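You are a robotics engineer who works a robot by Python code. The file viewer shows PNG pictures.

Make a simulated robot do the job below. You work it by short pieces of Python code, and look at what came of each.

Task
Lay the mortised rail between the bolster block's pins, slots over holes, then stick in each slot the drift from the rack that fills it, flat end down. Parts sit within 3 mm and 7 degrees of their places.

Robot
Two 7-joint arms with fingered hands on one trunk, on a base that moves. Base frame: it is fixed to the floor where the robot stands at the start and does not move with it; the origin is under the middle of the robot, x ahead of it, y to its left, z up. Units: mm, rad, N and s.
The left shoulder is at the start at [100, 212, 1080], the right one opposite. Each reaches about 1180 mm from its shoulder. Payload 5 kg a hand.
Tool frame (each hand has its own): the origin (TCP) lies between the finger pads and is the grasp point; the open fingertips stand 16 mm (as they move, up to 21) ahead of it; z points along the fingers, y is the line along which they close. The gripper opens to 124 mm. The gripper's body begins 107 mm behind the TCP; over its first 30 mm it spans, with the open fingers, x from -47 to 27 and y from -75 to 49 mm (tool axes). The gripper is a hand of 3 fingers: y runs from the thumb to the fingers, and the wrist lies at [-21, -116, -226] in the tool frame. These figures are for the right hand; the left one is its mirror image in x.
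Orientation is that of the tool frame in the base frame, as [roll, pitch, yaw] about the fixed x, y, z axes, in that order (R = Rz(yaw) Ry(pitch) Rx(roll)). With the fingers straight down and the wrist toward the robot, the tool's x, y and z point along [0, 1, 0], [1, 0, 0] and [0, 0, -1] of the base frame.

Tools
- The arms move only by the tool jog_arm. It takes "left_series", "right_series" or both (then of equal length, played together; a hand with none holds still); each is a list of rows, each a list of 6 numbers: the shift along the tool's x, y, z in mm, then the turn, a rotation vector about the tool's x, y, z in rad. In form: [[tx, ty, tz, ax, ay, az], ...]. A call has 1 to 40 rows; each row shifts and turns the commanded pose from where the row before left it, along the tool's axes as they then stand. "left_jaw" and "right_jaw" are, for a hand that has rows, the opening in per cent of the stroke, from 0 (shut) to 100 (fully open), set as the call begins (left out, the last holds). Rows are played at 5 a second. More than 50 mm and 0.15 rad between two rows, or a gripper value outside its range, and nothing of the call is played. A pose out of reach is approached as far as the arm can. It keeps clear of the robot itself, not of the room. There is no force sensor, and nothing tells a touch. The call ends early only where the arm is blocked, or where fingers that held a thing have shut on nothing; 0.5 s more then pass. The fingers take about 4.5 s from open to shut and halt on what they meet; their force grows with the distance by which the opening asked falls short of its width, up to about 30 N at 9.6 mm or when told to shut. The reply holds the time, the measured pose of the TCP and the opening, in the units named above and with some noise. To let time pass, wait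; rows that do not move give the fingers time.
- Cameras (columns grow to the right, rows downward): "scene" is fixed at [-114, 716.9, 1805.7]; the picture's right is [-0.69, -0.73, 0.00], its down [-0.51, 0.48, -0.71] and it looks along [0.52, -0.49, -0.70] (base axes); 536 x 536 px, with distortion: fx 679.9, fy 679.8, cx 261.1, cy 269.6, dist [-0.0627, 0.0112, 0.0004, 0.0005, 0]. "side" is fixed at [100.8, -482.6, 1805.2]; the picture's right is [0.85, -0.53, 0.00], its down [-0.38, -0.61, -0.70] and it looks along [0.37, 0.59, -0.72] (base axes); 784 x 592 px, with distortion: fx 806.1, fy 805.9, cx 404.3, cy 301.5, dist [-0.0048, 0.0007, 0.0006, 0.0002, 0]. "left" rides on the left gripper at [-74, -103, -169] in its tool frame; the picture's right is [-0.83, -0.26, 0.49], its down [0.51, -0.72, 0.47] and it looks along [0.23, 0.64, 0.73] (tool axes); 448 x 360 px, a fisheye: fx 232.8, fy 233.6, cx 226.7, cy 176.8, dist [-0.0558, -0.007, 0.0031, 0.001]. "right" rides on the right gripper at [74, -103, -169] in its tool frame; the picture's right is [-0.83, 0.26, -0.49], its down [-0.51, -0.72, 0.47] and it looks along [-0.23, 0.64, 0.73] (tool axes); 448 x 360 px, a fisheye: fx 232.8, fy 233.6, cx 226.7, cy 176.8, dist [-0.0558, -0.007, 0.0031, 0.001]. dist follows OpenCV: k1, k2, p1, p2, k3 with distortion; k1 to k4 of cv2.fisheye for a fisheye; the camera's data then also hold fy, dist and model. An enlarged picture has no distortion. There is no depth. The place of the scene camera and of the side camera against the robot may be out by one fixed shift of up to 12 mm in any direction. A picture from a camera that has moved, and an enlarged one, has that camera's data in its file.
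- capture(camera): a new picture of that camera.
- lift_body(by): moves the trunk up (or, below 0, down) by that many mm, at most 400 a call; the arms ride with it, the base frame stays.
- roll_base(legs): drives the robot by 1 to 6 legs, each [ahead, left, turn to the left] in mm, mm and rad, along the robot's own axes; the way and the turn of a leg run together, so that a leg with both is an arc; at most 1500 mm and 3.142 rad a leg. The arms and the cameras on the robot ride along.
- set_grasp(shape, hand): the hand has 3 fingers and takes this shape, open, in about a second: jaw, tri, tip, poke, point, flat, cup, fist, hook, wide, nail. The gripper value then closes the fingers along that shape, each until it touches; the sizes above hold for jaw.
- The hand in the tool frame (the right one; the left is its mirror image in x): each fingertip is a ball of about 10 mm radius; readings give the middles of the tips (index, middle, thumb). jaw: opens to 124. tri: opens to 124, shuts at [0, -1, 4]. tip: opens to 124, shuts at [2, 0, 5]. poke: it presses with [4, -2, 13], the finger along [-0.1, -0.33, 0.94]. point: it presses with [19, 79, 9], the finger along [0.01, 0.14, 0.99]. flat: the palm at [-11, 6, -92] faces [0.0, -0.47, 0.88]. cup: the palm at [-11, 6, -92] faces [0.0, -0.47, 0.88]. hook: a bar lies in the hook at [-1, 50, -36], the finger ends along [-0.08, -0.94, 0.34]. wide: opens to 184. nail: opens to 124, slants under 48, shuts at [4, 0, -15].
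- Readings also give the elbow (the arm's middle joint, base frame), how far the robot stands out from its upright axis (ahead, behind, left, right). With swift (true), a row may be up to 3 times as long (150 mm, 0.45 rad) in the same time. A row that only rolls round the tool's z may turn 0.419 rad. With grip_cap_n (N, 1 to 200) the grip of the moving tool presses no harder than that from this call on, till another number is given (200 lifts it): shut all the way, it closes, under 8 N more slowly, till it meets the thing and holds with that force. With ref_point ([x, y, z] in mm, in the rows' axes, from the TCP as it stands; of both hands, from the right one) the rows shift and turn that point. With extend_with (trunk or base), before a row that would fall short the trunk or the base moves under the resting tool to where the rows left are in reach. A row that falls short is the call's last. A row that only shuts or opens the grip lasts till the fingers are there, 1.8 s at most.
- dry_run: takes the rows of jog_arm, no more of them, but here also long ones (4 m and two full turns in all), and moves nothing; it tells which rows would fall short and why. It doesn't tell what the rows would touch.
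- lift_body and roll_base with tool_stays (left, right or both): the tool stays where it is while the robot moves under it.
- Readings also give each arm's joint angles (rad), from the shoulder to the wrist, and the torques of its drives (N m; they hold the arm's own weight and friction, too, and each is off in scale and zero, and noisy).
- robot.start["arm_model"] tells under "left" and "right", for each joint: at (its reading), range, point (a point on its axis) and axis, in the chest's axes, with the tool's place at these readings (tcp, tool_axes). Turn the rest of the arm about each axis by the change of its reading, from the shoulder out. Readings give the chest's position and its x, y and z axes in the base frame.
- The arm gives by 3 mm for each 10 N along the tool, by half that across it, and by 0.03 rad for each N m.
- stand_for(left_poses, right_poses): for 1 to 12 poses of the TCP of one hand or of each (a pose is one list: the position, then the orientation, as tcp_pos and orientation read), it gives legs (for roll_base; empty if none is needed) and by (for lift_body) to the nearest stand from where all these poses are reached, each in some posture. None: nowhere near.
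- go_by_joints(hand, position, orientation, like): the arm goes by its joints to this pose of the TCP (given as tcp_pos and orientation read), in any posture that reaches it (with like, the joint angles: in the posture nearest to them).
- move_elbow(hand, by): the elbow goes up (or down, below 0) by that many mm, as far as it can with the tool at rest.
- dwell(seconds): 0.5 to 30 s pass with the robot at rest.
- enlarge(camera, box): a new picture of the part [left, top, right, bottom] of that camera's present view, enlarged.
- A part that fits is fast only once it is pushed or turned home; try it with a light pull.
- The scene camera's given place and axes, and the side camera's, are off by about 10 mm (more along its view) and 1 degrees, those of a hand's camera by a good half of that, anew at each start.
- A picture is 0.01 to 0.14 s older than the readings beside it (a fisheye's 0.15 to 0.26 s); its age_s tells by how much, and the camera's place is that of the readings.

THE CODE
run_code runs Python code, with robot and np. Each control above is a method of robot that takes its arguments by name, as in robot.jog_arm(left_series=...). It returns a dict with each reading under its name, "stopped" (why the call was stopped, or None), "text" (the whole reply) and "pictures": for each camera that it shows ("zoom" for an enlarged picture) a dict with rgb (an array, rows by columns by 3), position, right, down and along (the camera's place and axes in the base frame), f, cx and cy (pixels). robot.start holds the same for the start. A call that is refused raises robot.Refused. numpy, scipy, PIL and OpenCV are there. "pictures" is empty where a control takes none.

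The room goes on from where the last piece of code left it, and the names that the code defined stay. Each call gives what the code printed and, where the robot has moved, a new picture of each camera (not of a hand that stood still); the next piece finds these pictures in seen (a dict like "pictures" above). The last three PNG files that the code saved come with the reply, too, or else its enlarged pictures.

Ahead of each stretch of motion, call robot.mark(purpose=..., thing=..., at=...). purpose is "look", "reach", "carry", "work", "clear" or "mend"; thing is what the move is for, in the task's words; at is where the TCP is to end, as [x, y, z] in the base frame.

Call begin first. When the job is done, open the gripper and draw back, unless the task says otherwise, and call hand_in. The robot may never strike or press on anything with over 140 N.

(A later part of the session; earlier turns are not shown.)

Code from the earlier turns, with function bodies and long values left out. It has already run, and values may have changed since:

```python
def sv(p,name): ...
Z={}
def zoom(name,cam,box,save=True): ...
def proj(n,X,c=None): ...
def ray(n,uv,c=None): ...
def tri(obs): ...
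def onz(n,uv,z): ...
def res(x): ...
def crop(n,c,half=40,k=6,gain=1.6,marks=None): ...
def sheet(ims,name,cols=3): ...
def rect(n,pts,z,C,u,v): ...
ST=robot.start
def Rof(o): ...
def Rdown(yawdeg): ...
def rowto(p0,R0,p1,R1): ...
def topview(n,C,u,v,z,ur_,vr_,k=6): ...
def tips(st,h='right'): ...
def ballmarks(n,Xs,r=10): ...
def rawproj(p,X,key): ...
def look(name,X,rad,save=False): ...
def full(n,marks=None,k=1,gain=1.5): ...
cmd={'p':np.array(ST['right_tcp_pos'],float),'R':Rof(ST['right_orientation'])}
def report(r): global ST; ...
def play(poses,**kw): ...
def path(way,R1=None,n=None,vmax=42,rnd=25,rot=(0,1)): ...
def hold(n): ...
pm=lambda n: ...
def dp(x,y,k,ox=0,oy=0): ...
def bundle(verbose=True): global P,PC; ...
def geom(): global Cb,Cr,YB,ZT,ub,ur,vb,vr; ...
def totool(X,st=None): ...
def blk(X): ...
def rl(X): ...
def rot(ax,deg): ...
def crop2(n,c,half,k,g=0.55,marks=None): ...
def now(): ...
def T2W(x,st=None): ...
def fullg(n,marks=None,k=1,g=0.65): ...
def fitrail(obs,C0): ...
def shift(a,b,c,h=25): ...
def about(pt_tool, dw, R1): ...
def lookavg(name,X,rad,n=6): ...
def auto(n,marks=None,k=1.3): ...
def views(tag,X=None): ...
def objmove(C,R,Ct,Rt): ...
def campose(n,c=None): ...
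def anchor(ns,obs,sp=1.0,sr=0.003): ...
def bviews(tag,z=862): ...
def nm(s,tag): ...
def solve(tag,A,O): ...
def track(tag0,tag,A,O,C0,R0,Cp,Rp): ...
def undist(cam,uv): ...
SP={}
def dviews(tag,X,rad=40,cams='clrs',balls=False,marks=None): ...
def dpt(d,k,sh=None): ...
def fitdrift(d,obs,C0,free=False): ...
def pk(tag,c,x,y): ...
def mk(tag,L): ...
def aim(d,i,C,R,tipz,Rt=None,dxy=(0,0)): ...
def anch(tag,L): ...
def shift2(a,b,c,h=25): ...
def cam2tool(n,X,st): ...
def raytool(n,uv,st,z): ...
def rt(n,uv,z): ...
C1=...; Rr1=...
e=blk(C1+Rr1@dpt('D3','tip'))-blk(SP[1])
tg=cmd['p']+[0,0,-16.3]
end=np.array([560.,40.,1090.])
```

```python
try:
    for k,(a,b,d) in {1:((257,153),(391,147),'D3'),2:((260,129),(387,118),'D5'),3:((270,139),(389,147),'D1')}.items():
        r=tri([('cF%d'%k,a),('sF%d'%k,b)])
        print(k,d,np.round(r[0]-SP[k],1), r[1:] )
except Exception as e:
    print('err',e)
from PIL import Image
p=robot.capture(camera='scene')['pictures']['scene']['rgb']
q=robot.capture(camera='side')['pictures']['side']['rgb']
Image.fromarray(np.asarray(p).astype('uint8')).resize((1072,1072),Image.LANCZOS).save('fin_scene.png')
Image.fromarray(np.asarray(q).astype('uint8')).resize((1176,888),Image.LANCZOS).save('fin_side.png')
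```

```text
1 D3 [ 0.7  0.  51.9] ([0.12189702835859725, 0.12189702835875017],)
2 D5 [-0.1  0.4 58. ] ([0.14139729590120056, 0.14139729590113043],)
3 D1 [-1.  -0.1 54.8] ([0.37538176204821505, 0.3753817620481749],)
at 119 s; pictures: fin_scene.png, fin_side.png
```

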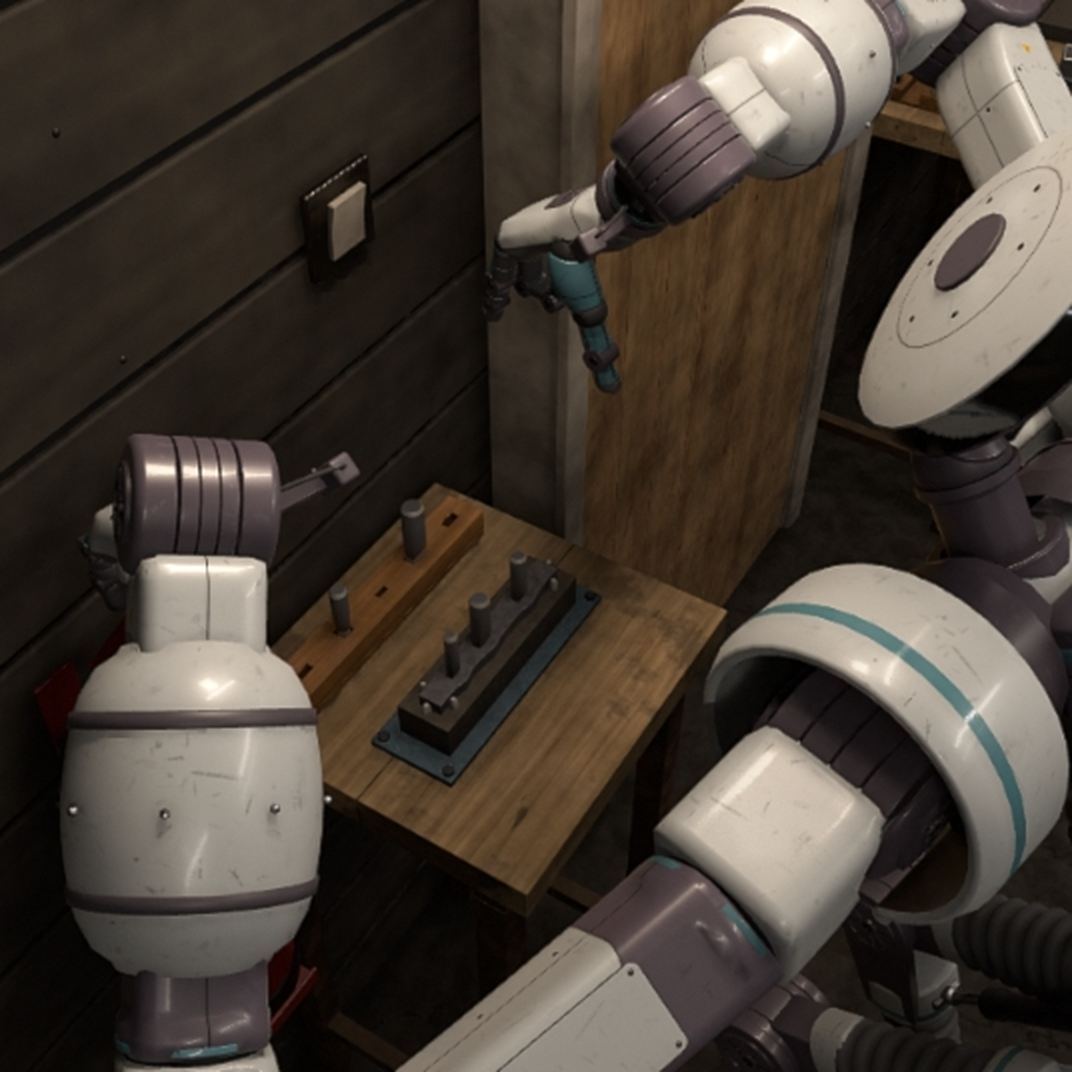

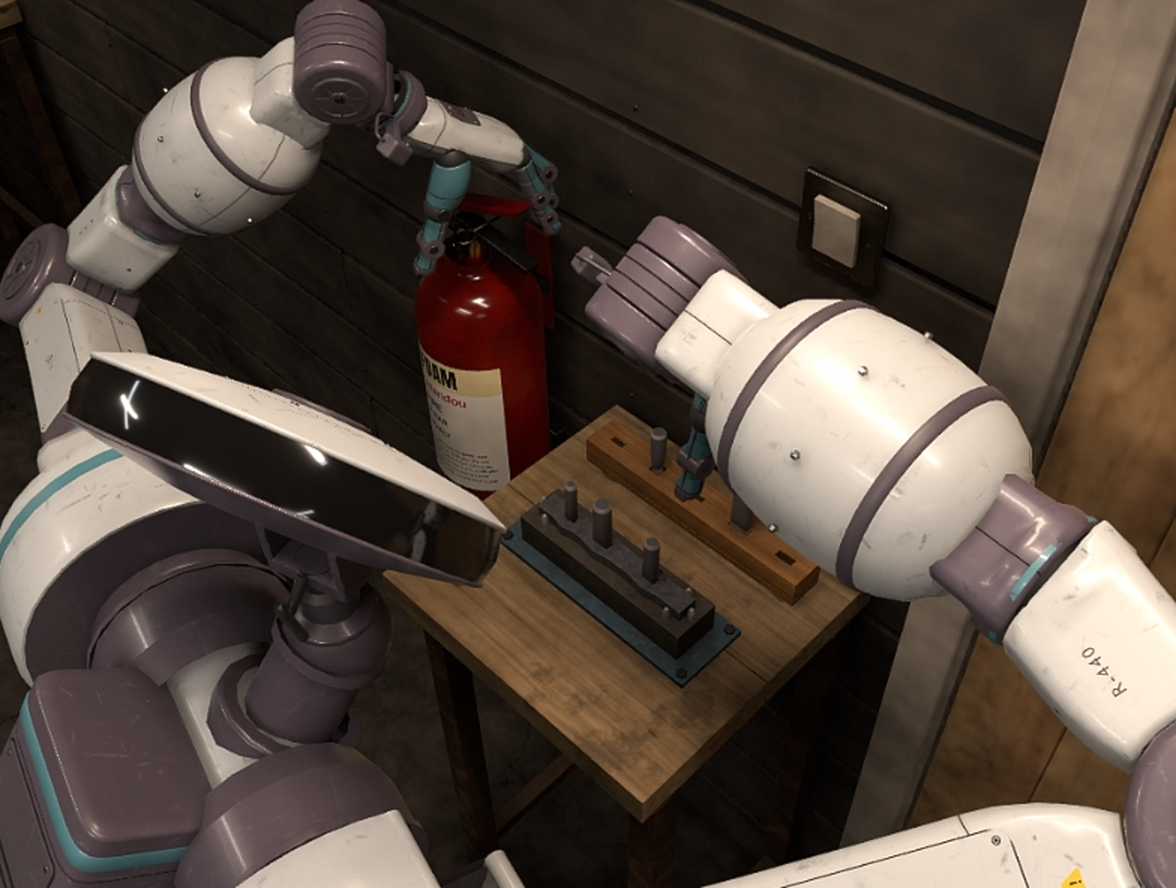

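Request:
hand_in()

```text
Handed in.
```

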